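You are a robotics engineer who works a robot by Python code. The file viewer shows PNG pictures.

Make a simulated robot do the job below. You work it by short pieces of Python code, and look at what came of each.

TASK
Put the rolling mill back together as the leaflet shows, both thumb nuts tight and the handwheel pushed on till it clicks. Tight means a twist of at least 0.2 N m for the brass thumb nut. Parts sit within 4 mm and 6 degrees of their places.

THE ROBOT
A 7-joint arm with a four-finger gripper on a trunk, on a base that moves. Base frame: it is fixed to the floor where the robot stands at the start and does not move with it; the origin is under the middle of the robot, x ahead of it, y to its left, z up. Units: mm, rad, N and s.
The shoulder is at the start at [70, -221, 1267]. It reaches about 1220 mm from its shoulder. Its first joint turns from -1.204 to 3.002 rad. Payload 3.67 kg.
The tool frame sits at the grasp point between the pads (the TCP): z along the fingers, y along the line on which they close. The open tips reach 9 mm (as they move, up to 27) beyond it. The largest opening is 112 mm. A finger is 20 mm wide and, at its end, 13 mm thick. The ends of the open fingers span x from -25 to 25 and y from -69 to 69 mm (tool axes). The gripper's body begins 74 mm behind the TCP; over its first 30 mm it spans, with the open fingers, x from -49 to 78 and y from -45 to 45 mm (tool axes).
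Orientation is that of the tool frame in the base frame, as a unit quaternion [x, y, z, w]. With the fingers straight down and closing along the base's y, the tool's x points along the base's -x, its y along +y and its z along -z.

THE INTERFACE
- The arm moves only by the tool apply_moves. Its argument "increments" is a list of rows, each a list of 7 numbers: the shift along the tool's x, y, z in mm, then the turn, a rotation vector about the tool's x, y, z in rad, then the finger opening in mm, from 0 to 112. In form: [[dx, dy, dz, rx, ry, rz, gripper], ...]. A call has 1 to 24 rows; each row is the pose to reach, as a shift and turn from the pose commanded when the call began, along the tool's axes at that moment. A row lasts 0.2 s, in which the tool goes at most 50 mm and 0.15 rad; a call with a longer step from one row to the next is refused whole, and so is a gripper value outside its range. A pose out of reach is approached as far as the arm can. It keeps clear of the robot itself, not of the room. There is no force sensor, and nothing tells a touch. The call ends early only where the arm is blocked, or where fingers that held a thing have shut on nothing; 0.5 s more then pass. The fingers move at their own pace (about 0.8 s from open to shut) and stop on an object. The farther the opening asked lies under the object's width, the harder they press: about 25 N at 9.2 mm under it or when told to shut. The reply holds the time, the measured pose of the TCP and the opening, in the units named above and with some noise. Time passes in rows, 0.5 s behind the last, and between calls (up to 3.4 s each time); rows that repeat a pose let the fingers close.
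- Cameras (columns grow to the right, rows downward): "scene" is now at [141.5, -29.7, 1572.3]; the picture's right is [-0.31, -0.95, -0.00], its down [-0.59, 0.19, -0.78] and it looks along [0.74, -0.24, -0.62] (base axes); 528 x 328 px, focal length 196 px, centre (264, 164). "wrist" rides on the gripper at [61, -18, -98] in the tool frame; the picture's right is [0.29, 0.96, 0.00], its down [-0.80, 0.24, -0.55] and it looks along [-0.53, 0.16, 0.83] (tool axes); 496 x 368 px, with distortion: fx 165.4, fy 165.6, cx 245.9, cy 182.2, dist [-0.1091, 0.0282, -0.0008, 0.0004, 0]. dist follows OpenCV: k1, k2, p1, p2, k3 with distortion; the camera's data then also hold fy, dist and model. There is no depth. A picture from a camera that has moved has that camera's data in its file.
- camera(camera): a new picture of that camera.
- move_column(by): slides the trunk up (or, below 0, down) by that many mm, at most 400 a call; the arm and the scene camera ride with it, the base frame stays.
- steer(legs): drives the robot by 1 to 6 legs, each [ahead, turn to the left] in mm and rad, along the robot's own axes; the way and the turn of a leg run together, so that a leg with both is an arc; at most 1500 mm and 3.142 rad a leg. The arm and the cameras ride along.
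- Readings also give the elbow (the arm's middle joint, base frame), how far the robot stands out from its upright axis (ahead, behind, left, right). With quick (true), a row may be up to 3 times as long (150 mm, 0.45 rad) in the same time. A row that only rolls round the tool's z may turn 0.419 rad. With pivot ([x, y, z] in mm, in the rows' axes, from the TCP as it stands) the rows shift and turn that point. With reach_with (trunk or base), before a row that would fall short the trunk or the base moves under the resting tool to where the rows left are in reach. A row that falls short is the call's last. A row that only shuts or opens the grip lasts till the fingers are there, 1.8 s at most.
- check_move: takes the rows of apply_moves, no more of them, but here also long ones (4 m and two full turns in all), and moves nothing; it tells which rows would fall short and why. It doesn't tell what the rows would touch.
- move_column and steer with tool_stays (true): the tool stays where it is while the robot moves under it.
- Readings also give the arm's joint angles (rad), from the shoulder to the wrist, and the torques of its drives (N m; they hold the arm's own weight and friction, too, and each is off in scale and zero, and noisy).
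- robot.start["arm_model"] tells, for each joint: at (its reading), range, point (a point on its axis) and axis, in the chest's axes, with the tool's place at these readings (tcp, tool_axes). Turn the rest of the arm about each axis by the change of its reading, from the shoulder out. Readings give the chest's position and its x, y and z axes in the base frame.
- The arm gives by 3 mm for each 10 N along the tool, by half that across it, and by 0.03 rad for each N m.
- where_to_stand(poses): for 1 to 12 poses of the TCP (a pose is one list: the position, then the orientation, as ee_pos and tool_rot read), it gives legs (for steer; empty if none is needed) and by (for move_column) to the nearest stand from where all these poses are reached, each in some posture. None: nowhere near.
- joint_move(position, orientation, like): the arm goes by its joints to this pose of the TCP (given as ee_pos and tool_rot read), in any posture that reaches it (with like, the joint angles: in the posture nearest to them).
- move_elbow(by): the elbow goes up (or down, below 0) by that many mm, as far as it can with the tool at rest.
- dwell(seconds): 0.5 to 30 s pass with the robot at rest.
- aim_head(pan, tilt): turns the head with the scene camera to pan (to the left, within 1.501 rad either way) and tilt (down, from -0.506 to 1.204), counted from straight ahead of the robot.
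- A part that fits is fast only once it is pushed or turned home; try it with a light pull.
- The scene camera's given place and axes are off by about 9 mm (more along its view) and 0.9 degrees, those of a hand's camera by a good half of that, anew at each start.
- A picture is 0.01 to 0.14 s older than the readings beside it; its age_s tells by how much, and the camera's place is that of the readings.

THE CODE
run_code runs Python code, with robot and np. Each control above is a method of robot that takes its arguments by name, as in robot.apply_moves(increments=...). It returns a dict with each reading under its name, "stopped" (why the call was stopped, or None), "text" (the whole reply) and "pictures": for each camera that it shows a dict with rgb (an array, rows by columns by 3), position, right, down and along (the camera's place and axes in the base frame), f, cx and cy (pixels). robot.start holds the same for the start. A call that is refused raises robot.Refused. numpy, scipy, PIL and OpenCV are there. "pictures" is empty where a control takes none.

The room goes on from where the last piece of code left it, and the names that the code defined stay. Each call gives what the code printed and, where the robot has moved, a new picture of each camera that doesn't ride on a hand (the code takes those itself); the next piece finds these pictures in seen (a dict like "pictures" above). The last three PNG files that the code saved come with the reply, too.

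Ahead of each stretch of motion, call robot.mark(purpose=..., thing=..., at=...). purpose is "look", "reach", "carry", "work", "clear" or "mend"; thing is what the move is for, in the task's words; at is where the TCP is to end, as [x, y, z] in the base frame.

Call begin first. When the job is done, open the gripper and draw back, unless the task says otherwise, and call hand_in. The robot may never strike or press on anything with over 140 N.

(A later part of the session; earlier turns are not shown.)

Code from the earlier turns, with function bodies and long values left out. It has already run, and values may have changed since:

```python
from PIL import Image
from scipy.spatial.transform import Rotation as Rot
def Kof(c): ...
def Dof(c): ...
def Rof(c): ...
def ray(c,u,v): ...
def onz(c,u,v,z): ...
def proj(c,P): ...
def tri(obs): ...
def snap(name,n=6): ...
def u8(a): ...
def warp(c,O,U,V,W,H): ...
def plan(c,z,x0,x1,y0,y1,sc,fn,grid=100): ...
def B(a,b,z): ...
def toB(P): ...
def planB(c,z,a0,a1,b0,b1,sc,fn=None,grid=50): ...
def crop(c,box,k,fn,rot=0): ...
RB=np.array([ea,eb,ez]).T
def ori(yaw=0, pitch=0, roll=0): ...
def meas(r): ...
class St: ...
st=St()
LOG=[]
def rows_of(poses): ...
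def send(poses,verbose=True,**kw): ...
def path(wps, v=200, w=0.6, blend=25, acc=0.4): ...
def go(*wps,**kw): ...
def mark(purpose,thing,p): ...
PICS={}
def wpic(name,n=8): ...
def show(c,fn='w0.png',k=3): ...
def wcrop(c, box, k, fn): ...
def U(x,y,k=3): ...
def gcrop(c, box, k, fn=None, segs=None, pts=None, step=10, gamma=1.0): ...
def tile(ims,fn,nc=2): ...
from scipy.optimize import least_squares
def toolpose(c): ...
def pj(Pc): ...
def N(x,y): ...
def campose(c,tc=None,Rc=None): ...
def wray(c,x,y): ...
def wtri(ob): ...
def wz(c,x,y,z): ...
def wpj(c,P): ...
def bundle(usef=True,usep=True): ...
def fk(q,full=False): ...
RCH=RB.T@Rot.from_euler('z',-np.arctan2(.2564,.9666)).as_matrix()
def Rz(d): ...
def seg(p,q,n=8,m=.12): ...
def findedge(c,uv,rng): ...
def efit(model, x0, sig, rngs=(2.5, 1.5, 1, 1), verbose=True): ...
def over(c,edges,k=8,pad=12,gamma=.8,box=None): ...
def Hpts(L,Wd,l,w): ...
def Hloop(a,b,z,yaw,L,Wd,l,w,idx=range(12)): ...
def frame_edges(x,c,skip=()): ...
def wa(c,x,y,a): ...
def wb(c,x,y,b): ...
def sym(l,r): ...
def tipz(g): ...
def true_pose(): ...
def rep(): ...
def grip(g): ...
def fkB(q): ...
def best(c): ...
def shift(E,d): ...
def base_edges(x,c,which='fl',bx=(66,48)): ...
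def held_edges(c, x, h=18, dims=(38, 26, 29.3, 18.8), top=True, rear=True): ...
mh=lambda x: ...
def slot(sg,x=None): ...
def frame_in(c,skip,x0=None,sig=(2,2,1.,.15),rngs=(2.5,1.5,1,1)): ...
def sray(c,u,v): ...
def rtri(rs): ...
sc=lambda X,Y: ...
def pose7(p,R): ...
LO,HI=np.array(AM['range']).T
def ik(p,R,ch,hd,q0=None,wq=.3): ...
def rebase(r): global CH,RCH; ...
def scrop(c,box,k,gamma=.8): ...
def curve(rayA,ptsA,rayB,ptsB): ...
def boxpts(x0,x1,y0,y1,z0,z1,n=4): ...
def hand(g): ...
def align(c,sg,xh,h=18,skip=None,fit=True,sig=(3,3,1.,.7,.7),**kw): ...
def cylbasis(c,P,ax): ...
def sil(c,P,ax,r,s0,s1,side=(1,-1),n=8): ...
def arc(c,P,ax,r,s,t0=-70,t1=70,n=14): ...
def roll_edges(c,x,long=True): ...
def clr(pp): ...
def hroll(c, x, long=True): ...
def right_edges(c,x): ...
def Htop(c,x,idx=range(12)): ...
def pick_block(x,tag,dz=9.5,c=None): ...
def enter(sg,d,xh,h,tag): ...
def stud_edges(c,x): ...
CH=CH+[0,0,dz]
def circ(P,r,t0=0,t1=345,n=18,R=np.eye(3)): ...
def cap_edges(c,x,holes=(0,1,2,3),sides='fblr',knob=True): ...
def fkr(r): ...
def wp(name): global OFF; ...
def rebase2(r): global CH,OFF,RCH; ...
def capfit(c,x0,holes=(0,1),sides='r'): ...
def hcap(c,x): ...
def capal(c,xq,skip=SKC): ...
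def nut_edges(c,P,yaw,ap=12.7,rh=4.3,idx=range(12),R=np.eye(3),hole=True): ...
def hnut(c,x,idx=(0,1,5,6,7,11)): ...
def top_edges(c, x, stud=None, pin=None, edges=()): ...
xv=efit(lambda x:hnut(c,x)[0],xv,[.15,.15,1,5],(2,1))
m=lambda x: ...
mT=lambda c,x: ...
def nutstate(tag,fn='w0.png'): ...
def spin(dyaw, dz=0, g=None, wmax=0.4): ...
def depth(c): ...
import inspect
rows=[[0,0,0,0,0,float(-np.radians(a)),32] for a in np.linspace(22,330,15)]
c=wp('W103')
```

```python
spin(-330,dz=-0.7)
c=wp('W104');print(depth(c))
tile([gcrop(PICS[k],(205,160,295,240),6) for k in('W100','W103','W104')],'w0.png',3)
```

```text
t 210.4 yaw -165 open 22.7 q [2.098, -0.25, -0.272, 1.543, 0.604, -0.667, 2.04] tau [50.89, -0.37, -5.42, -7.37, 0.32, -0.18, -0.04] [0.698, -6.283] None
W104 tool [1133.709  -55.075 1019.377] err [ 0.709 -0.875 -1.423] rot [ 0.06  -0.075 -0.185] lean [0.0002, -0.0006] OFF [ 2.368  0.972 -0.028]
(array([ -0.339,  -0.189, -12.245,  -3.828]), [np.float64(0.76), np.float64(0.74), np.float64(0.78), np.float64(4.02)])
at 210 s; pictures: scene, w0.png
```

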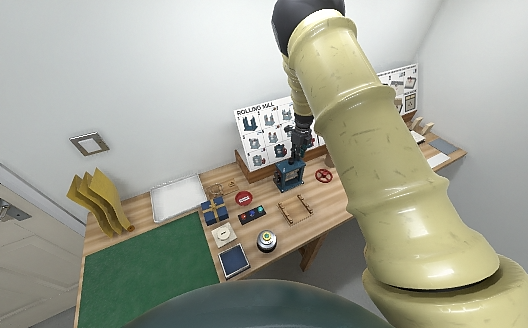

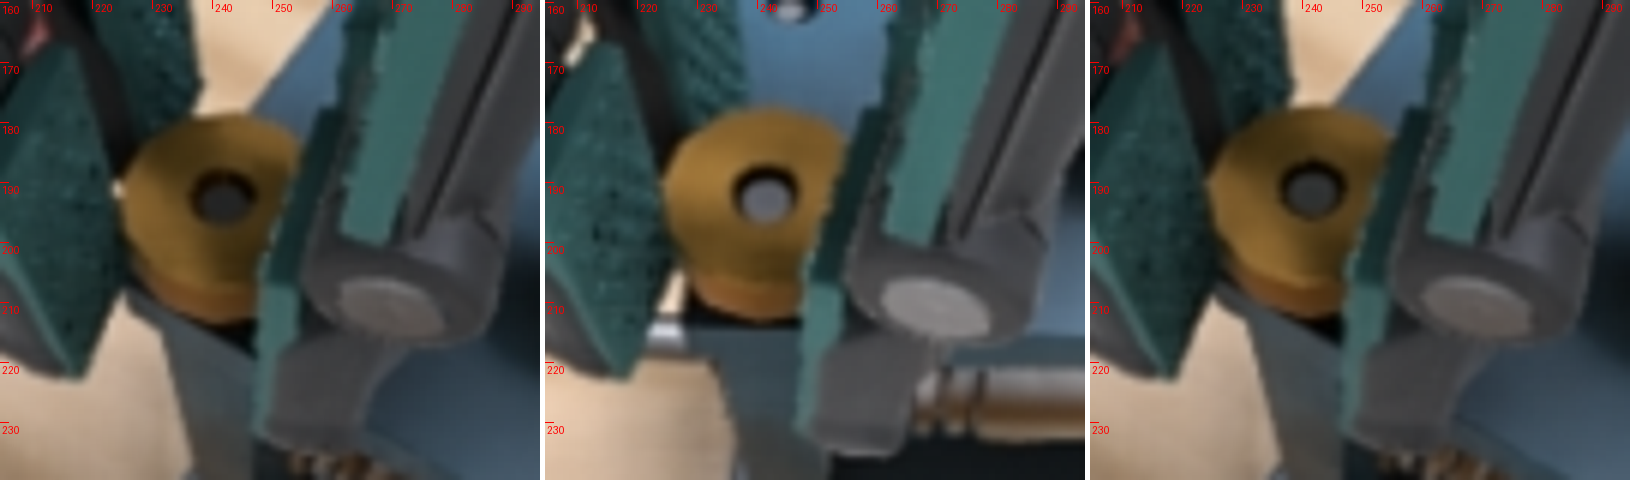

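```python
def stroke(tag,a=330,up=0.7,dn=-0.7):
    grip(32);spin(a,dz=up);grip(14);c=wp(tag+'a');print(depth(c));spin(-a,dz=dn);c=wp(tag+'b');print(depth(c))
stroke('W105')
tile([gcrop(PICS[k],(205,160,295,240),6) for k in('W104','W105a','W105b')],'w0.png',3)
```

```text
t 211.1 cmd [1133.   -54.2 1020.8] err [ 0.104 -0.374 -0.9  ] rot [0.    0.    0.241] open 31.6 
  q [2.1, -0.25, -0.269, 1.545, 0.602, -0.667, 2.035] tau [51.02, 1.04, -4.99, -9.36, 0.28, 0.46, -0.17]
t 214.9 yaw 165 open 31.6 q [1.944, 0.511, 0.688, 1.545, -1.14, -0.93, -2.566] tau [50.62, -6.67, 14.88, -5.91, 0.37, 0.7, -0.1] [6.283, -0.524] None
t 215.4 cmd [1133.   -54.2 1021.5] err [-0.617 -0.774  1.1  ] rot [0.115 0.115 0.104] open 25.0 
  q [1.946, 0.511, 0.688, 1.546, -1.14, -0.932, -2.564] tau [49.61, -8.49, 15.24, -6.91, 0.36, 0.91, -0.18]
W105a tool [1133.045  -54.388 1022.625] err [ 0.045 -0.188  1.125] rot [0.097 0.056 0.133] lean [-0.0003, -0.0007] OFF [ 2.522  0.903 -0.206]
(array([ -0.437,   0.728, -16.375,  -2.75 ]), [np.float64(1.39), np.float64(1.36), np.float64(1.35), np.float64(4.5)])
t 219.2 yaw -165 open 23.3 q [2.103, -0.237, -0.258, 1.543, 0.581, -0.661, 2.056] tau [50.85, 0.92, -3.96, -7.42, 0.44, -0.13, -0.08] [0.873, -6.283] None
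W105b tool [1133.534  -55.698 1020.48 ] err [ 0.534 -1.498 -0.32 ] rot [ 0.174 -0.165 -0.226] lean [0.0001, -0.0005] OFF [ 2.31   0.817 -0.179]
(array([ -0.246,  -0.199, -13.964,  -2.935]), [np.float64(0.29), np.float64(0.28), np.float64(0.32), np.float64(4.5)])
at 219 s; pictures: scene, w0.png
```

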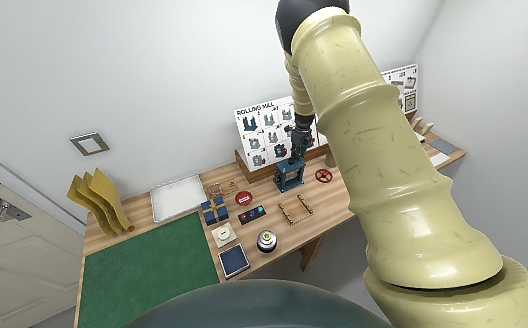

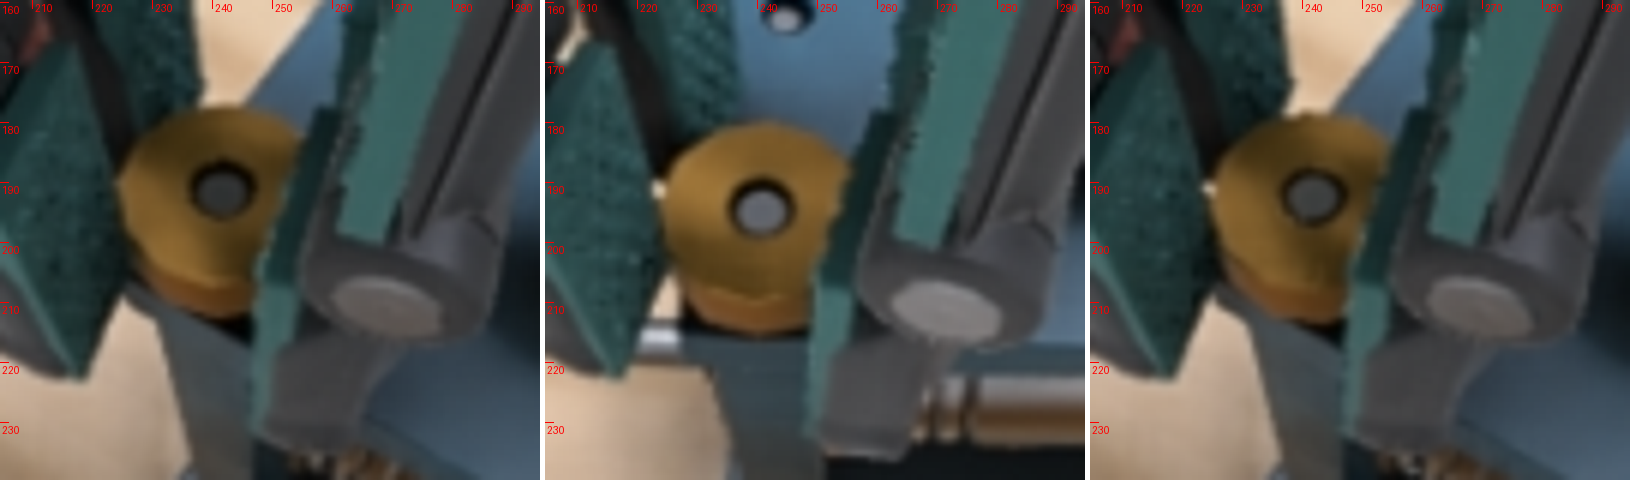

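```python
def depth2(c):
    xv2=efit(lambda x:hnut(c,x)[0],xv,[.5,.5,3,8],(3,2,1),False);P=hnut(c,xv2)[1]
    best=[]
    for d0 in(-2,-1,0,1,2):
        v=efit(lambda v:[(c,circ(P-[0,0,v[0]],v[1]))],[d0,2.9],[10,.1],(1.,.7,.6),False);best.append(v.round(2))
    return xv2,P,best
for k in('W100','W103','W104','W105a','W105b'): print(k,depth2(PICS[k]))
tile([gcrop(PICS[k],(215,170,270,225),10,gamma=.7) for k in('W100','W104','W105b')],'w0.png',3)
```

```text
W100 (array([ -0.321,  -0.123, -13.913,  -6.746]), array([1133.938,  -54.596, 1009.132]), [array([-2.18,  2.94]), array([-2.19,  2.91]), array([2.32, 2.95]), array([2.27, 2.95]), array([2.3 , 2.96])])
W103 (array([ -0.32 ,   0.072, -12.735,  -3.13 ]), array([1133.448,  -55.397, 1008.284]), [array([-1.68,  2.89]), array([-1.67,  2.89]), array([2.35, 2.97]), array([2.32, 2.98]), array([2.34, 2.98])])
W104 (array([ -0.921,  -0.468, -11.234,  -4.106]), array([1134.495,  -54.376, 1008.145]), [array([-2.36,  2.92]), array([-0.53,  3.  ]), array([0.58, 2.87]), array([0.6 , 2.87]), array([1.87, 3.36])])
W105a (array([ -0.737,   0.657, -15.835,  -2.341]), array([1133.574,  -55.186, 1006.788]), [array([-2.03,  2.93]), array([-2.03,  2.93]), array([1.47, 2.94]), array([1.46, 2.94]), array([1.43, 2.94])])
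W105b (array([ -0.532,  -0.318, -13.465,  -8.198]), array([1134.006,  -55.214, 1007.017]), [array([-1.83,  3.13]), array([0.19, 2.91]), array([0.2 , 2.91]), array([0.19, 2.91]), array([0.2 , 2.91])])
at 219 s; pictures: w0.png
```

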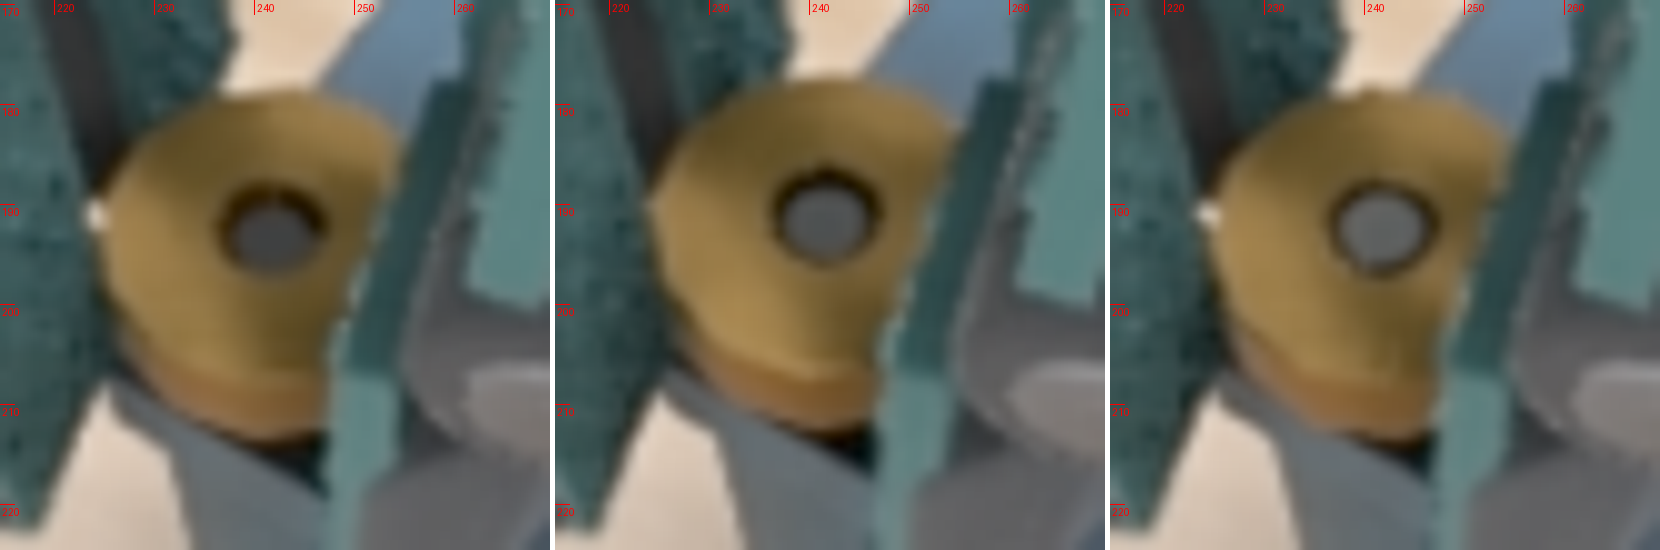

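```python
def stroke(tag,a=330,up=0.5,dn=-0.5):
    grip(32);spin(a,dz=up);grip(14);c=wp(tag+'a');print(depth2(c));spin(-a,dz=dn);c=wp(tag+'b');print(depth2(c))
stroke('W106')
tile([gcrop(PICS[k],(215,170,270,225),10,gamma=.7) for k in('W105b','W106a','W106b')],'w0.png',3)
```

```text
t 219.9 cmd [1133.   -54.2 1020.8] err [ 0.827 -1.526 -1.1  ] rot [ 0.17  -0.192  0.126] open 31.8 
  q [2.103, -0.236, -0.255, 1.543, 0.578, -0.66, 2.051] tau [51.02, 1.45, -5.32, -8.83, 0.23, 0.37, -0.11]
t 223.7 yaw 165 open 31.8 q [1.934, 0.517, 0.702, 1.541, -1.152, -0.941, -2.566] tau [50.39, -6.93, 15.41, -5.84, 0.45, 0.6, -0.07] [6.283, -0.524] None
t 224.2 cmd [1133.   -54.2 1021.3] err [-1.383 -1.394  0.   ] rot [ 0.115  0.115 -0.257] open 24.9 
  q [1.936, 0.517, 0.7, 1.539, -1.148, -0.941, -2.56] tau [51.07, -6.7, 15.3, -7.12, 0.36, 0.58, -0.12]
W106a tool [1132.895  -55.847 1021.146] err [-0.105 -1.647 -0.154] rot [ 0.13   0.18  -0.138] lean [0.0, -0.0005] OFF [ 1.944  1.009 -0.152]
(array([ -0.14 ,   0.305, -14.871,   0.321]), array([1132.905,  -56.144, 1006.274]), [array([-1.94,  2.93]), array([0.82, 2.95]), array([0.83, 2.95]), array([0.82, 2.96]), array([0.84, 2.96])])
t 228.0 yaw -165 open 24.9 q [2.101, -0.232, -0.25, 1.541, 0.557, -0.66, 2.077] tau [54.12, -1.75, -3.63, -9.65, 0.93, -0.15, -0.11] [0.873, -6.283] None
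W106b tool [1132.953  -55.149 1019.288] err [-0.047 -0.949 -1.512] rot [ 0.016  0.289 -0.361] lean [0.0003, -0.0008] OFF [2.111 0.91  0.506]
(array([ -1.235,  -0.341, -13.366,   0.601]), array([1133.994,  -54.503, 1005.917]), [array([-0.69,  2.95]), array([-0.68,  2.95]), array([-0.67,  2.95]), array([-0.71,  2.95]), array([2.4 , 2.95])])
at 228 s; pictures: scene, w0.png
```

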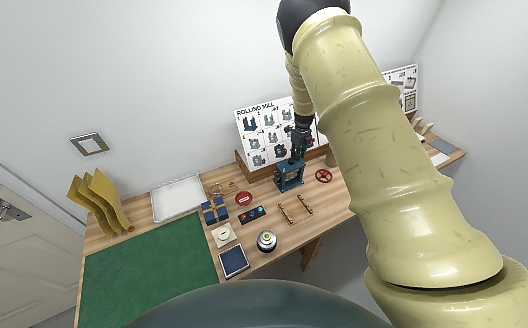

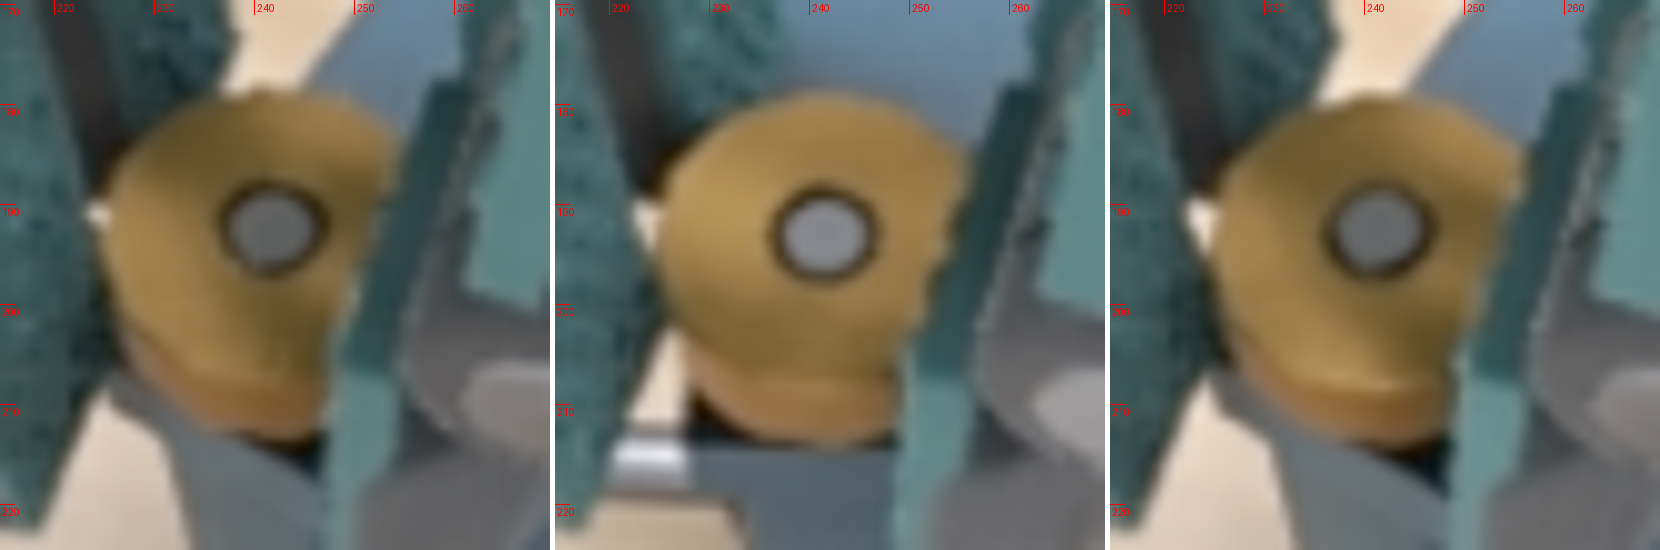

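```python
stroke('W107')
tile([gcrop(PICS[k],(215,170,270,225),10,gamma=.7) for k in('W106b','W107a','W107b')],'w0.png',3)
```

```text
t 228.7 cmd [1133.   -54.2 1020.8] err [-0.278  0.663  1.2  ] rot [-0.2    0.302  0.011] open 32.2 
  q [2.105, -0.234, -0.248, 1.541, 0.555, -0.66, 2.073] tau [52.1, 0.35, -5.28, -8.7, 0.26, 0.5, -0.26]
t 232.4 yaw 165 open 32.2 q [1.937, 0.517, 0.698, 1.541, -1.148, -0.939, -2.564] tau [51.36, -6.01, 14.52, -5.37, 0.4, 0.5, -0.1] [6.283, -0.524] None
t 233.0 cmd [1133.   -54.2 1021.3] err [ 1.128 -0.72  -0.2  ] rot [-0.     0.229  0.104] open 23.2 
  q [1.937, 0.517, 0.698, 1.543, -1.148, -0.937, -2.562] tau [49.46, -6.94, 15.41, -4.15, 0.74, 0.1, -0.06]
W107a tool [1133.569  -54.822 1021.061] err [ 0.569 -0.622 -0.239] rot [0.178 0.088 0.136] lean [0.0001, -0.0008] OFF [2.512 1.082 0.628]
(array([  0.356,   0.57 , -16.112,  -0.939]), array([1133.054,  -55.231, 1004.949]), [array([-1.98,  2.97]), array([0.29, 2.96]), array([0.3 , 2.96]), array([0.29, 2.96]), array([0.3 , 2.96])])
t 236.8 yaw -165 open 24.1 q [2.105, -0.225, -0.243, 1.543, 0.546, -0.651, 2.079] tau [53.4, 0.7, -4.68, -10.42, 0.71, 0.48, -0.23] [0.873, -6.283] None
W107b tool [1133.43   -54.976 1020.461] err [ 0.43  -0.776 -0.339] rot [-0.053 -0.026 -0.239] lean [0.0004, -0.0004] OFF [2.408 1.459 0.749]
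(array([ -0.378,  -0.239, -14.049,  -9.373]), array([1133.74 ,  -54.662, 1006.412]), [array([-0.8 ,  2.95]), array([-0.79,  2.95]), array([-0.78,  2.95]), array([-0.79,  2.95]), array([2.61, 2.89])])
at 237 s; pictures: scene, w0.png
```

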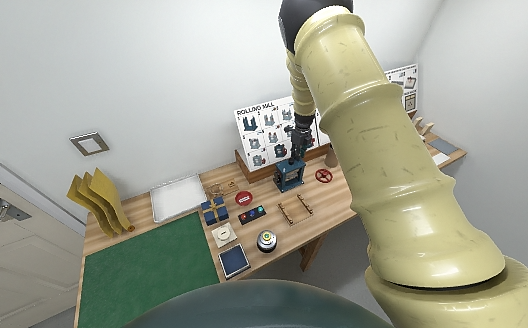

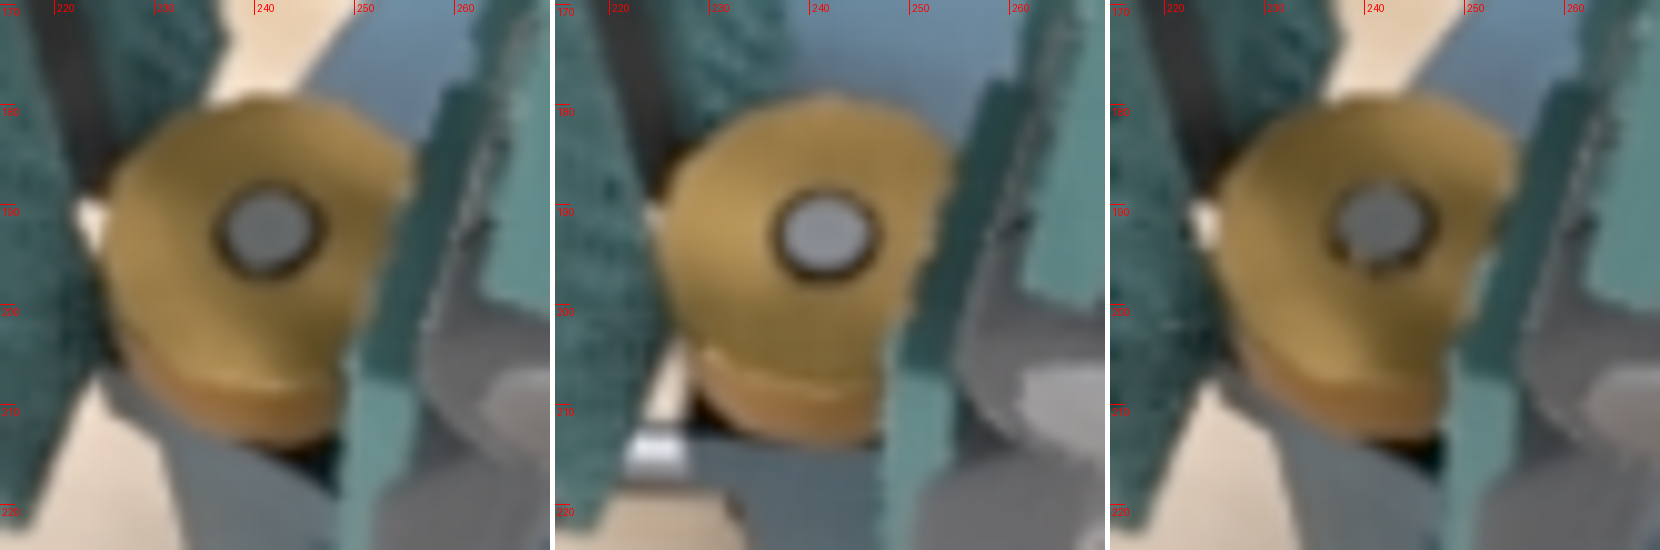

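```python
def taus(n=25):
    rs=[robot.camera(camera='wrist') for i in range(n)]
    T=np.array([r['joint torques'] for r in rs]);Q=np.array([r['joint angles'] for r in rs]);o=np.mean([r['opening'] for r in rs])
    e=np.mean([np.degrees(Rot.from_matrix(meas(r)[1]@st.R.T).as_rotvec()) for r in rs],0)
    print('   clock',rs[0]['clock'],rs[-1]['clock'],'tau',T.mean(0),'sd',T.std(0)[-1],'q7',Q.mean(0)[-1],'open',o,'rot',e);return T.mean(0)
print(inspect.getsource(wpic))
taus()
```

```text
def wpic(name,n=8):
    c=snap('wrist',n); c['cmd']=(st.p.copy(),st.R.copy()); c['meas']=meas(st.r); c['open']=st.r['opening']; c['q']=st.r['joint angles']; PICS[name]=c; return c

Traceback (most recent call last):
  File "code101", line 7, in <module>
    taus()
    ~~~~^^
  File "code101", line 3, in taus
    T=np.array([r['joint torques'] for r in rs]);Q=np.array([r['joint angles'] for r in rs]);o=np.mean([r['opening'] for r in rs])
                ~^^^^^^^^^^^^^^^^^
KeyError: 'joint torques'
at 237 s; pictures: none, as the robot has not moved
```

```python
r=robot.camera(camera='wrist');print(r.keys());print(r['text'])
r=robot.check_move(increments=[[0,0,0,0,0,0,14]]);print(r.keys());print(r['text'])
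```

```text
dict_keys(['stopped', 'text', 'taken', 'pictures'])
taken
dict_keys(['stopped', 'text', 'every row is in reach', 'pictures'])
every row is in reach
at 237 s; pictures: scene
```

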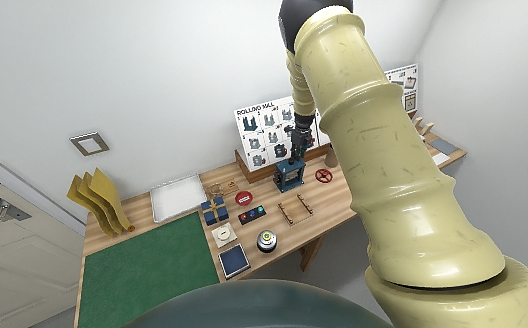

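```python
spin(-15,wmax=.05)
c=wp('W108');print(depth2(c),np.degrees(Rot.from_matrix(meas(st.r)[1]@st.R.T).as_rotvec()))
tile([gcrop(PICS[k],(215,170,270,225),12,gamma=.7) for k in('W107b','W108')],'w0.png',2)
```

```text
t 238.4 yaw -180 open 22.7 q [2.105, -0.229, -0.244, 1.545, 0.552, -0.648, 2.328] tau [52.54, -1.05, -3.63, -10.08, 0.87, 0.25, 0.14] [0.698, -6.283] None
W108 tool [1133.614  -54.546 1019.213] err [ 0.614 -0.346 -1.587] rot [-0.2   -0.185  0.433] lean [0.0, -0.0007] OFF [2.378 1.389 0.425]
(array([  0.246,   0.164, -14.613,  -2.149]), array([1133.417,  -54.763, 1004.6  ]), [array([-0.79,  2.98]), array([-0.77,  2.98]), array([-0.79,  2.98]), array([-0.77,  2.98]), array([2.97, 2.94])]) [-0.197 -0.257  0.42 ]
at 238 s; pictures: scene, w0.png
```

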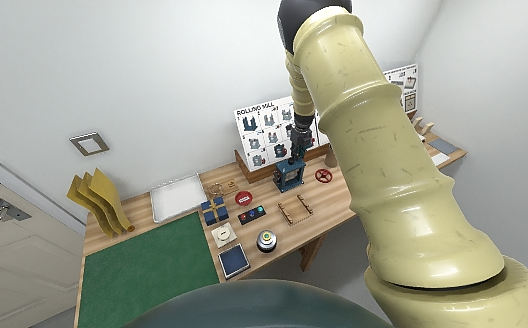

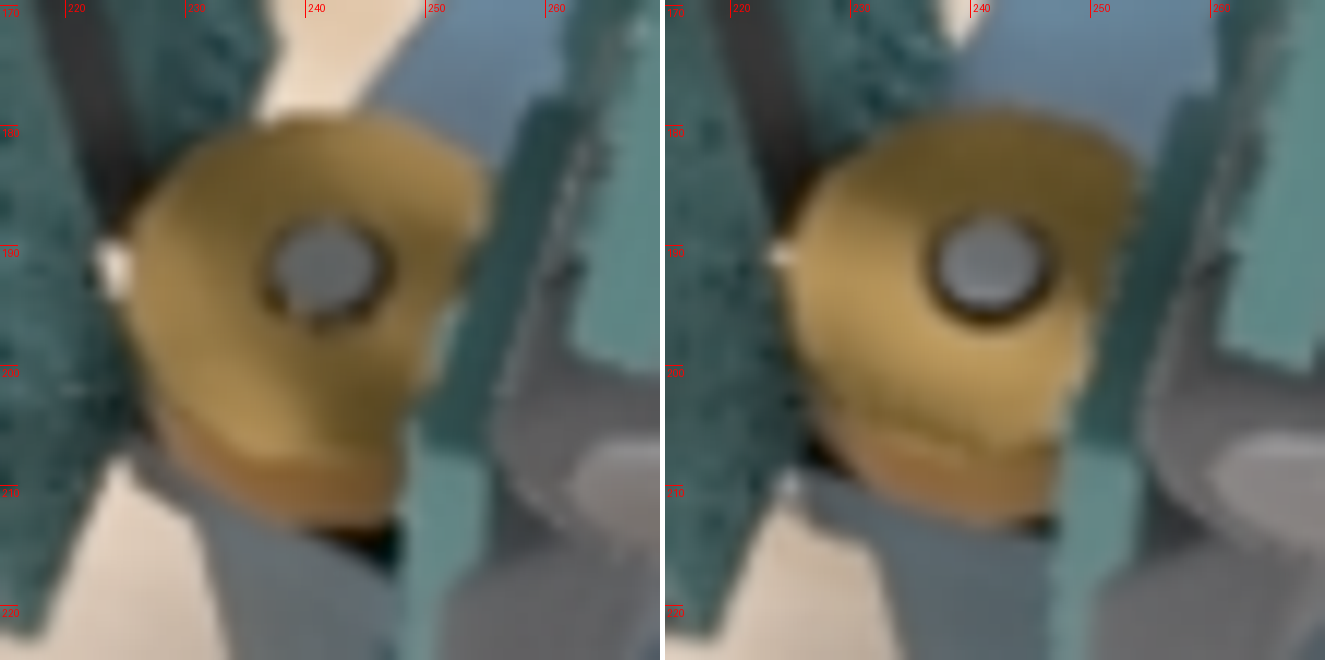

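```python
spin(-10,wmax=.05)
c=wp('W109');print(depth2(c),np.degrees(Rot.from_matrix(meas(st.r)[1]@st.R.T).as_rotvec()))
tile([gcrop(PICS[k],(215,170,270,225),10,gamma=.7) for k in('W107b','W108','W109')],'w0.png',3)
```

```text
t 239.5 yaw -190 open 23.0 q [2.098, -0.253, -0.274, 1.545, 0.609, -0.663, 2.457] tau [50.76, 0.41, -3.82, -8.07, 0.64, -0.61, 0.15] [0.524, -6.283] None
W109 tool [1133.862  -54.837 1019.43 ] err [ 0.862 -0.637 -1.37 ] rot [-0.169 -0.118  0.775] lean [0.0003, -0.0008] OFF [2.415 1.381 0.527]
(array([ -0.253,  -0.101, -14.107,  -7.942]), array([1134.157,  -54.819, 1005.323]), [array([-1.06,  2.97]), array([-1.06,  2.98]), array([-1.05,  2.97]), array([-1.06,  2.97]), array([2.44, 2.94])]) [-0.224 -0.124  0.774]
at 239 s; pictures: scene, w0.png
```

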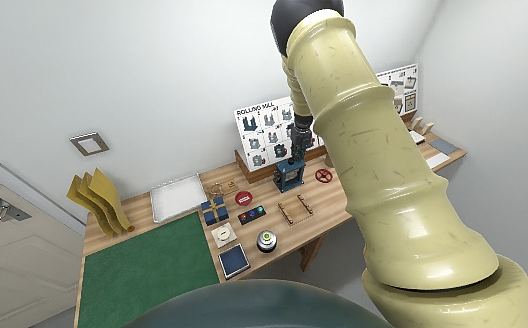

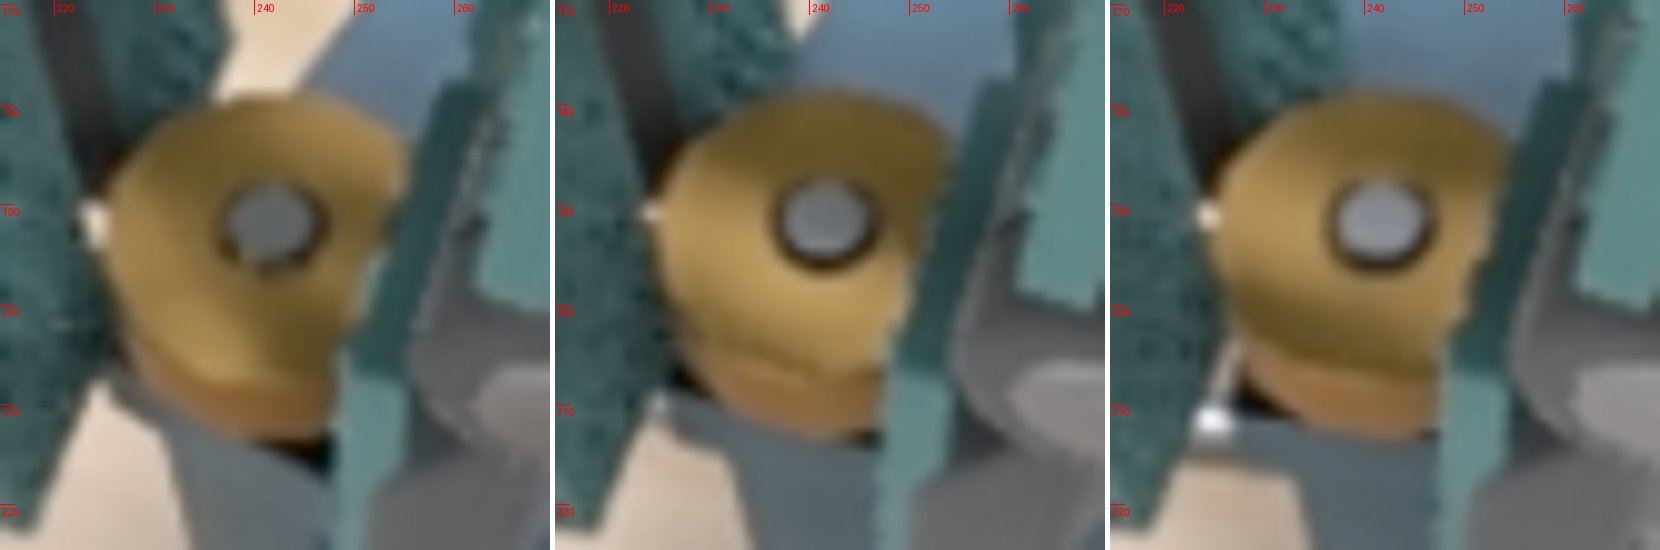

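```python
prev=None;out=[]
for l in LOG:
    if prev is not None: out.append((round(l[4][6]-prev[4][6],2),l[5][6],round(np.degrees(Rot.from_matrix(l[3]@l[1].T).as_rotvec())[2],2)))
    prev=l
o=np.array(out)
for nm,m in(('pos',o[:,0]>.03),('neg',o[:,0]<-.03),('zero',abs(o[:,0])<=.03)): print(nm,m.sum(),o[m,1].mean().round(3),o[m,1].std().round(3),o[m,1].max(),o[m,2].mean().round(2),o[m,2].std().round(2))
from scipy.ndimage import map_coordinates
def rect(c,P,half=18,k=14,R=np.eye(3)):
    u=np.linspace(half,-half,int(2*half*k));A,Bb=np.meshgrid(u,u,indexing='ij');X=P+np.c_[A.ravel(),Bb.ravel(),0*A.ravel()]@R.T
    uv=wpj(c,X);im=np.stack([map_coordinates(c['rgb'][...,i].astype(float),[uv[:,1],uv[:,0]],order=3) for i in range(3)],-1).reshape(len(u),len(u),3)
    return Image.fromarray(u8(255*(np.clip(im,0,255)/255)**.8))
tile([rect(PICS[k],depth2(PICS[k])[1]) for k in('W105b','W106a','W106b','W107a','W107b','W108','W109')],'w0.png',4)
```

```text
pos 15 -0.132 0.056 -0.05 0.03 0.13
neg 23 -0.107 0.06 0.04 -0.05 0.19
zero 70 -0.101 0.067 0.03 -0.04 0.16
at 239 s; pictures: none, as the robot has not moved
```

View w0.png

```text
The path w0.png is not an absolute path, it should start with `/`. Maybe you meant /w0.png?
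```

```python
ims=[rect(PICS[k],depth2(PICS[k])[1],k=11) for k in('W105b','W106a','W106b','W107a','W107b','W108','W109')]
tile(ims,'w1.png',4)
import os;print(os.getcwd(),Image.open('w1.png').size)
```

```text
/workdir/runs/start0 (1599, 797)
at 239 s; pictures: w1.png
```

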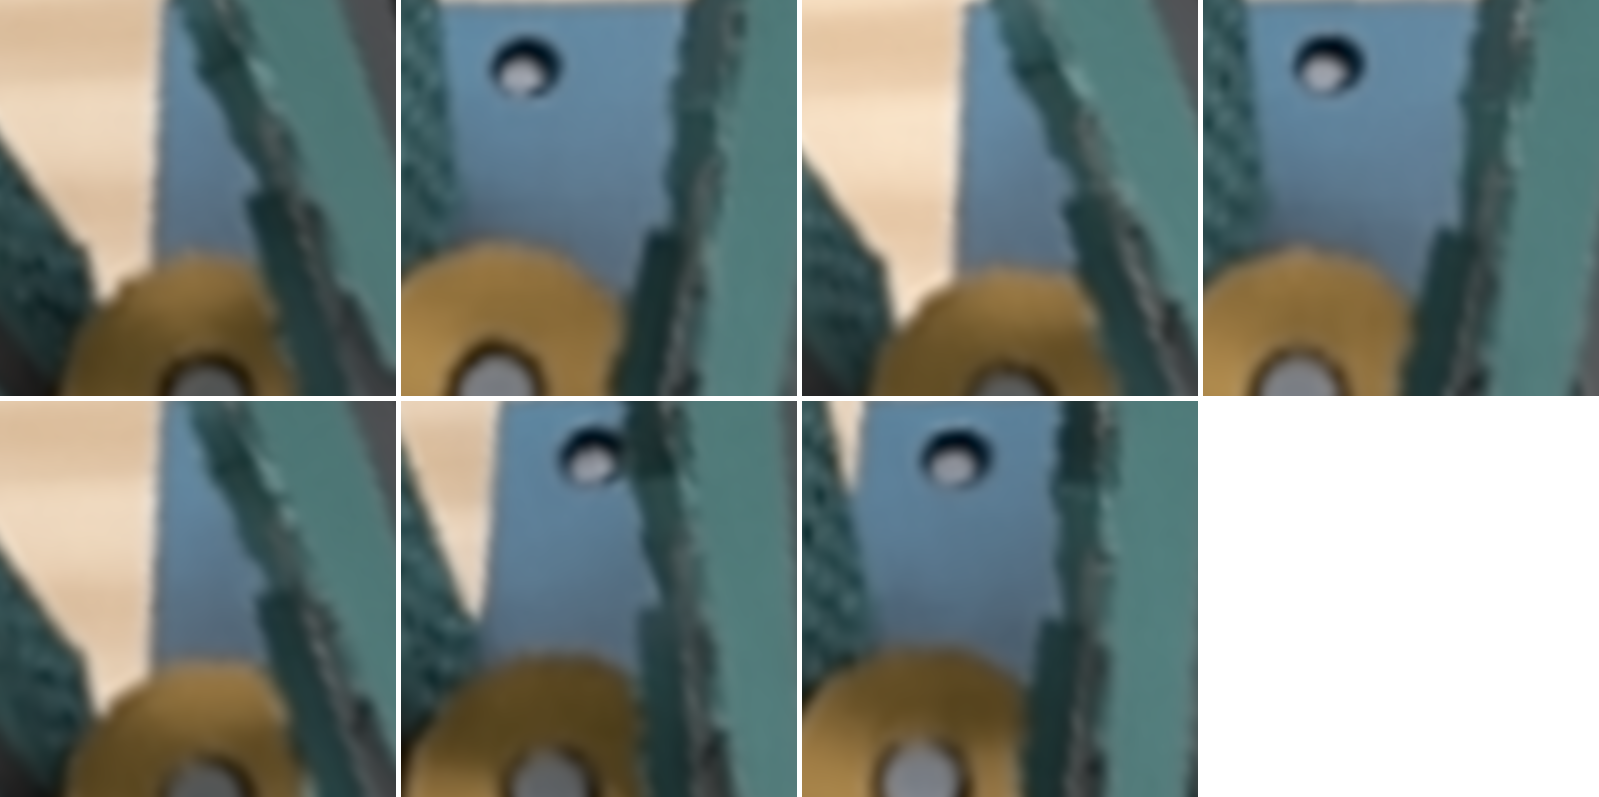

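```python
def samp(c,X):
    uv=wpj(c,X);I=c['rgb'][::-1,::-1].astype(float)
    return np.stack([map_coordinates(I[...,i],[uv[:,1],uv[:,0]],order=3) for i in range(3)],-1)
def rect(c,P,half=18,k=14,R=np.eye(3),gamma=.8):
    u=np.linspace(half,-half,int(2*half*k));A,Bb=np.meshgrid(u,u,indexing='ij');X=np.array(P)+np.c_[A.ravel(),Bb.ravel(),0*A.ravel()]@R.T
    return Image.fromarray(u8(255*(np.clip(samp(c,X).reshape(len(u),len(u),3),0,255)/255)**gamma))
ims=[rect(PICS[k],depth2(PICS[k])[1],k=11) for k in('W105b','W106a','W106b','W107a','W107b','W108','W109')]
tile(ims,'w1.png',4);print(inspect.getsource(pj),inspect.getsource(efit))
```

```text
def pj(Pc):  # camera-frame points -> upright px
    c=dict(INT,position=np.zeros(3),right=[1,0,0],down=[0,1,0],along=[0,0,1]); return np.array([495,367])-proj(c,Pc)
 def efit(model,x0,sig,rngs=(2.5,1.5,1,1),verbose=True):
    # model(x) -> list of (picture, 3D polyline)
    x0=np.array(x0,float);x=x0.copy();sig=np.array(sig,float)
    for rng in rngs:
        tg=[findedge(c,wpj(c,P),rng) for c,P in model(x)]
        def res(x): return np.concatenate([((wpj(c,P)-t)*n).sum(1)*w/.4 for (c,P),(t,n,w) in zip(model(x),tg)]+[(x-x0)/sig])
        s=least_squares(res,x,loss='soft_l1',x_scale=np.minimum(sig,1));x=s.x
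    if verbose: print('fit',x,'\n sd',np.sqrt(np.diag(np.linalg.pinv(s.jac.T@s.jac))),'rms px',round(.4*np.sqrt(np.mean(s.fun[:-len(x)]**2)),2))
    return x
at 239 s; pictures: w1.png
```

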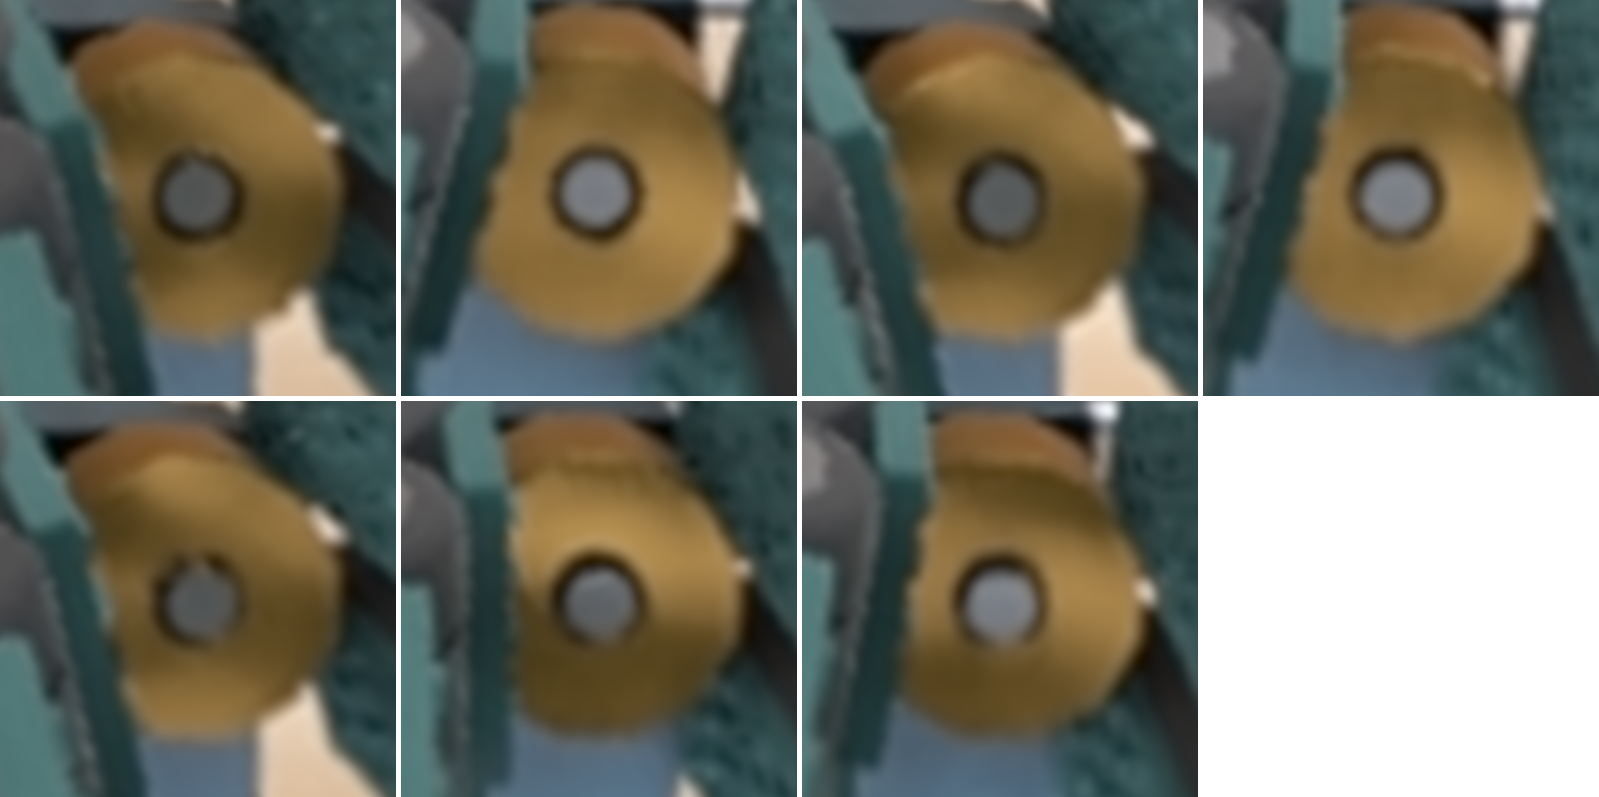

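```python
def phase(c,P=None,rng=(-50,50)):
    P=depth2(c)[1] if P is None else np.array(P);o=campose(c)[0]-P;a0=np.arctan2(-o[1],-o[0]);an=a0+np.radians(np.arange(rng[0],rng[1],1.5));rr=np.arange(11.3,14.4,.05);out=[]
    for a in an:
        v=samp(c,P+np.c_[rr*np.cos(a),rr*np.sin(a),0*rr]);g=np.linalg.norm(np.gradient(v,axis=0),axis=1)**3;out.append((g*rr).sum()/g.sum())
    out=np.array(out);t=an-a0;A=np.c_[np.cos(12*an),np.sin(12*an),t**0,t,t**2,t**3];s=least_squares(lambda x:A@x-out,np.r_[0,0,12.8,0,0,0],loss='soft_l1',f_scale=.08).x
    return round(np.degrees(np.arctan2(s[1],s[0]))/12,1),round(np.hypot(s[0],s[1]),2)
for k in('W100','W101','W102','W103','W104','W105a','W105b','W106a','W106b','W107a','W107b','W108','W109'): print(k,phase(PICS[k],rng=(-35,70)),phase(PICS[k],rng=(-30,30)),phase(PICS[k],rng=(30,90)))
```

```text
W100 (np.float64(-6.6), np.float64(0.2)) (np.float64(-7.1), np.float64(0.25)) (np.float64(-4.4), np.float64(0.29))
W101 (np.float64(-6.7), np.float64(0.08)) (np.float64(-6.5), np.float64(0.1)) (np.float64(-2.3), np.float64(0.08))
W102 (np.float64(-10.6), np.float64(0.17)) (np.float64(-4.0), np.float64(0.13)) (np.float64(-8.9), np.float64(0.26))
W103 (np.float64(-2.6), np.float64(0.15)) (np.float64(-4.6), np.float64(0.14)) (np.float64(-2.0), np.float64(0.16))
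W104 (np.float64(-3.6), np.float64(0.12)) (np.float64(-6.9), np.float64(0.13)) (np.float64(-2.2), np.float64(0.23))
W105a (np.float64(-2.6), np.float64(0.17)) (np.float64(-3.1), np.float64(0.21)) (np.float64(-4.1), np.float64(0.25))
W105b (np.float64(2.7), np.float64(0.11)) (np.float64(-0.9), np.float64(0.06)) (np.float64(-2.2), np.float64(0.18))
W106a (np.float64(4.3), np.float64(0.1)) (np.float64(3.5), np.float64(0.11)) (np.float64(2.9), np.float64(0.12))
W106b (np.float64(4.0), np.float64(0.16)) (np.float64(0.7), np.float64(0.17)) (np.float64(1.5), np.float64(0.15))
W107a (np.float64(1.9), np.float64(0.12)) (np.float64(0.5), np.float64(0.13)) (np.float64(-0.2), np.float64(0.2))
W107b (np.float64(-13.5), np.float64(0.1)) (np.float64(-8.9), np.float64(0.1)) (np.float64(-14.7), np.float64(0.08))
W108 (np.float64(14.3), np.float64(0.15)) (np.float64(13.7), np.float64(0.16)) (np.float64(13.2), np.float64(0.28))
W109 (np.float64(14.0), np.float64(0.12)) (np.float64(14.1), np.float64(0.09)) (np.float64(3.5), np.float64(0.12))
at 239 s; pictures: none, as the robot has not moved
```

```python
BC=toB(st.r['robot x, y, heading'][:2]+[0]);print(BC,CH,st.r['robot x, y, heading'])
N2=np.array([1203,750,879.])
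def bq(R): return [float(v) for v in Rot.from_matrix(RB@R).as_quat()]
for yw in(60,90): print(robot.where_to_stand(poses=[[float(v) for v in B(*N2)]+bq(ori(yw,0,0))])['text'])
hd=np.degrees(np.arctan2(RCH[1,0],RCH[0,0]))
for d in(10,15,20,25,30,38):
  for yw in(80,):
    ch=BC+Rz(d)@(CH-BC);q,e,el=ik(N2,ori(yw,0,0),ch,hd+d);pe=BC+Rz(-d)@(N2-BC)
    pp=[(st.p+[0,0,80],st.R,40),(st.p+[-50,50,80],ori(-100,0,0),40),((st.p+pe)/2+[0,0,150],ori(-20,0,0),40),(pe+[0,0,150],ori(yw-d,0,0),40),(pe,ori(yw-d,0,0),40)]
    print(d,yw,q,round(e,1),el,pe,robot.check_move(increments=rows_of(pp))['text'][:200])
c=snap('scene',6);Image.fromarray(u8(c['rgb'])).resize((1584,984),Image.BICUBIC).save('s0.png')
print([k for k in PICS if PICS[k].get('cmd') is not None and PICS[k]['cmd'][0][1]>500],[PICS[k]['cmd'][0] for k in PICS if PICS[k].get('cmd') is not None and PICS[k]['cmd'][0][1]>500])
```

```text
[465.29  477.926   0.   ] [ 464.998  479.4   1375.8  ] [573.2, 341.1, -0.683]
legs: [[0.0, -1.571], [-225.0, 0.0], [0.0, 1.571]]
by: 0.0
legs: [[0.0, -1.571], [-225.0, 0.0], [0.0, 1.571]]
by: 0.0
10 80 [ 1.143 -0.351  1.546  0.945 -1.971 -1.439 -0.317] 0.1 [ 949.653  347.887 1177.644] [1239.038  617.765  879.   ] would fall short: row 4, 5 (row 4: the arm would meet the robot's body; short by 194.0 mm and 2.618 rad; the last pose is in reach with the trunk moved by -150.0 mm; with reach_with the robot looks fo
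15 80 [ 1.385 -0.285  1.195  1.026 -1.56  -1.204 -0.214] 0.0 [ 999.214  349.203 1272.433] [1248.281  549.796  879.   ] would fall short: row 4, 5 (row 4: the arm would meet the robot's body; short by 170.0 mm and 2.583 rad; the last pose is in reach with the trunk moved by -50.0 mm; with reach_with the robot looks for
20 80 [ 1.588 -0.282  0.878  1.105 -1.193 -0.969 -0.208] 0.0 [1021.097  388.591 1361.315] [1251.566  481.28   879.   ] would fall short: row 4, 5 (row 4: the arm would meet the robot's body; short by 147.0 mm and 2.548 rad; another posture of the arm reaches the last pose; with reach_with the robot looks for a place f
25 80 [ 1.71  -0.282  0.667  1.179 -0.935 -0.809 -0.249] 0.0 [1027.333  431.804 1416.135] [1248.866  412.739  879.   ] would fall short: row 4, 5 (row 4: the arm would meet the robot's body; short by 126.0 mm and 2.478 rad; another posture of the arm reaches the last pose; with reach_with the robot looks for a place f
30 80 [ 1.795 -0.281  0.498  1.251 -0.708 -0.685 -0.323] 0.0 [1026.808  475.55  1454.577] [1240.203  344.694  879.   ] would fall short: row 4, 5 (row 4: the arm would meet the robot's body; short by 105.0 mm and 2.426 rad; another posture of the arm reaches the last pose; with reach_with the robot looks for a place f
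38 80 [ 1.832 -0.148  0.444  1.361 -0.719 -0.617 -0.273] 0.0 [1051.371  490.069 1476.244] [1214.119  238.143  879.   ] would fall short: row 4, 5 (row 4: the arm would meet the robot's body; short by 75.0 mm and 2.321 rad; another posture of the arm reaches the last pose; with reach_with the robot looks for a place fr
['W12', 'W13', 'W14', 'W15', 'W16', 'W17', 'W18', 'W19', 'W19_1005', 'W19_970', 'W19_935', 'W20', 'W21'] [array([1180.922,  566.374, 1109.738]), array([1295.,  650.,  975.]), array([1311.,  695.,  925.]), array([1292.,  812., 1175.]), array([1292.,  800., 1095.]), array([1292.,  800., 1095.]), array([1292.,  800., 1113.]), array([1286. ,  800.5, 1040. ]), array([1286. ,  800.5, 1005. ]), array([1286. ,  800.5,  970. ]), array([1286. ,  800.5,  935. ]), array([1286.2,  800.4,  883.5]), array([1286.2,  800.4,  883.5])]
at 239 s; pictures: scene, s0.png
```

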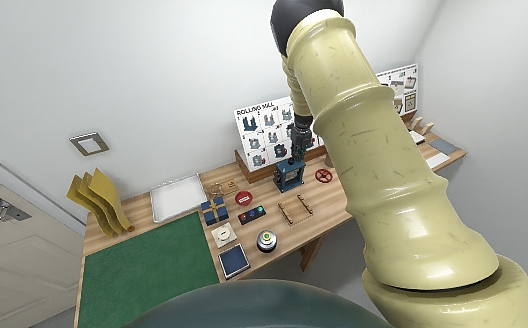

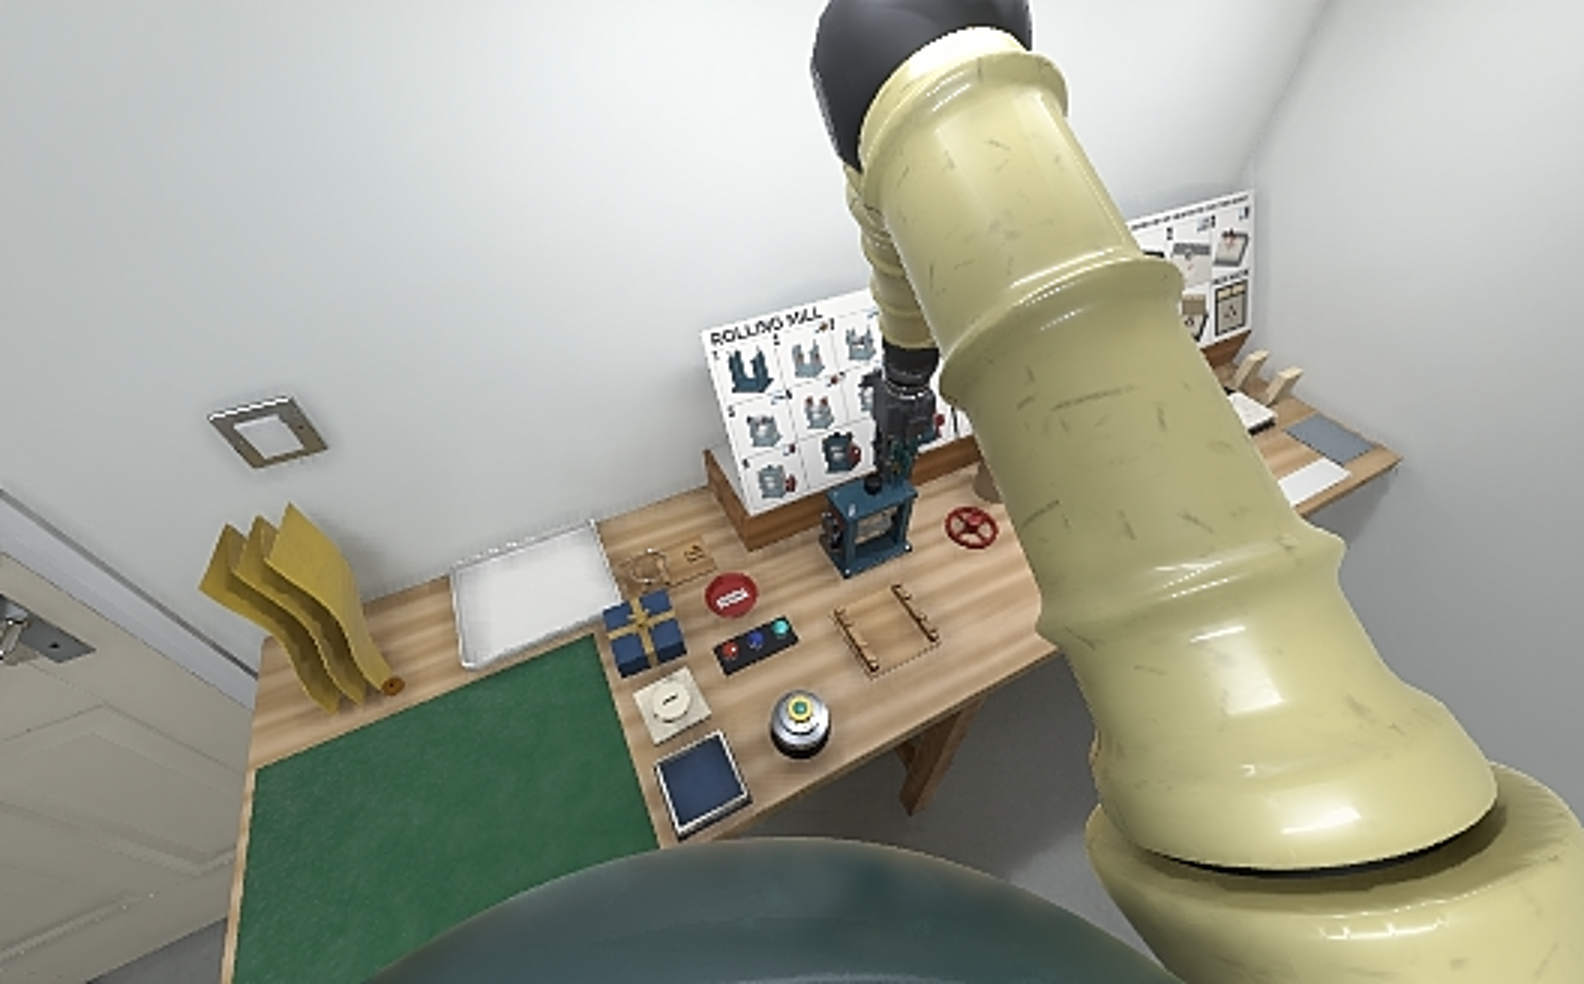

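```python
_rows_of=rows_of
def rows_of(poses):
    rows=_rows_of(poses);prev=np.zeros(3)
    for r in rows:
        v=np.array(r[3:6]);n=np.linalg.norm(v)
        if n>1e-6:
            v=min([v*(1+2*np.pi*k/n) for k in(-1,0,1)],key=lambda u:np.linalg.norm(u-prev))
        r[3:6]=[float(x) for x in v];prev=v
    return rows
for d in(20,25,30,34,38):
  for yw in(80,):
    pe=BC+Rz(-d)@(N2-BC)
    pp=[(st.p+[0,0,80],st.R,40),(st.p+[-50,50,80],ori(-100,0,0),40),((st.p+pe)/2+[0,0,150],ori(-20,0,0),40),(pe+[0,0,150],ori(yw-d,0,0),40),(pe,ori(yw-d,0,0),40)]
    print(d,yw,pe,robot.check_move(increments=rows_of(pp))['text'][:200])
tile([show(PICS[k],'t.png',2) or Image.open('t.png').copy() for k in('W12','W13')],'w0.png',2)
```

```text
20 80 [1251.566  481.28   879.   ] every row is in reach
25 80 [1248.866  412.739  879.   ] every row is in reach
30 80 [1240.203  344.694  879.   ] every row is in reach
34 80 [1229.021  290.963  879.   ] every row is in reach
38 80 [1214.119  238.143  879.   ] every row is in reach
at 239 s; pictures: scene, t.png, w0.png
```

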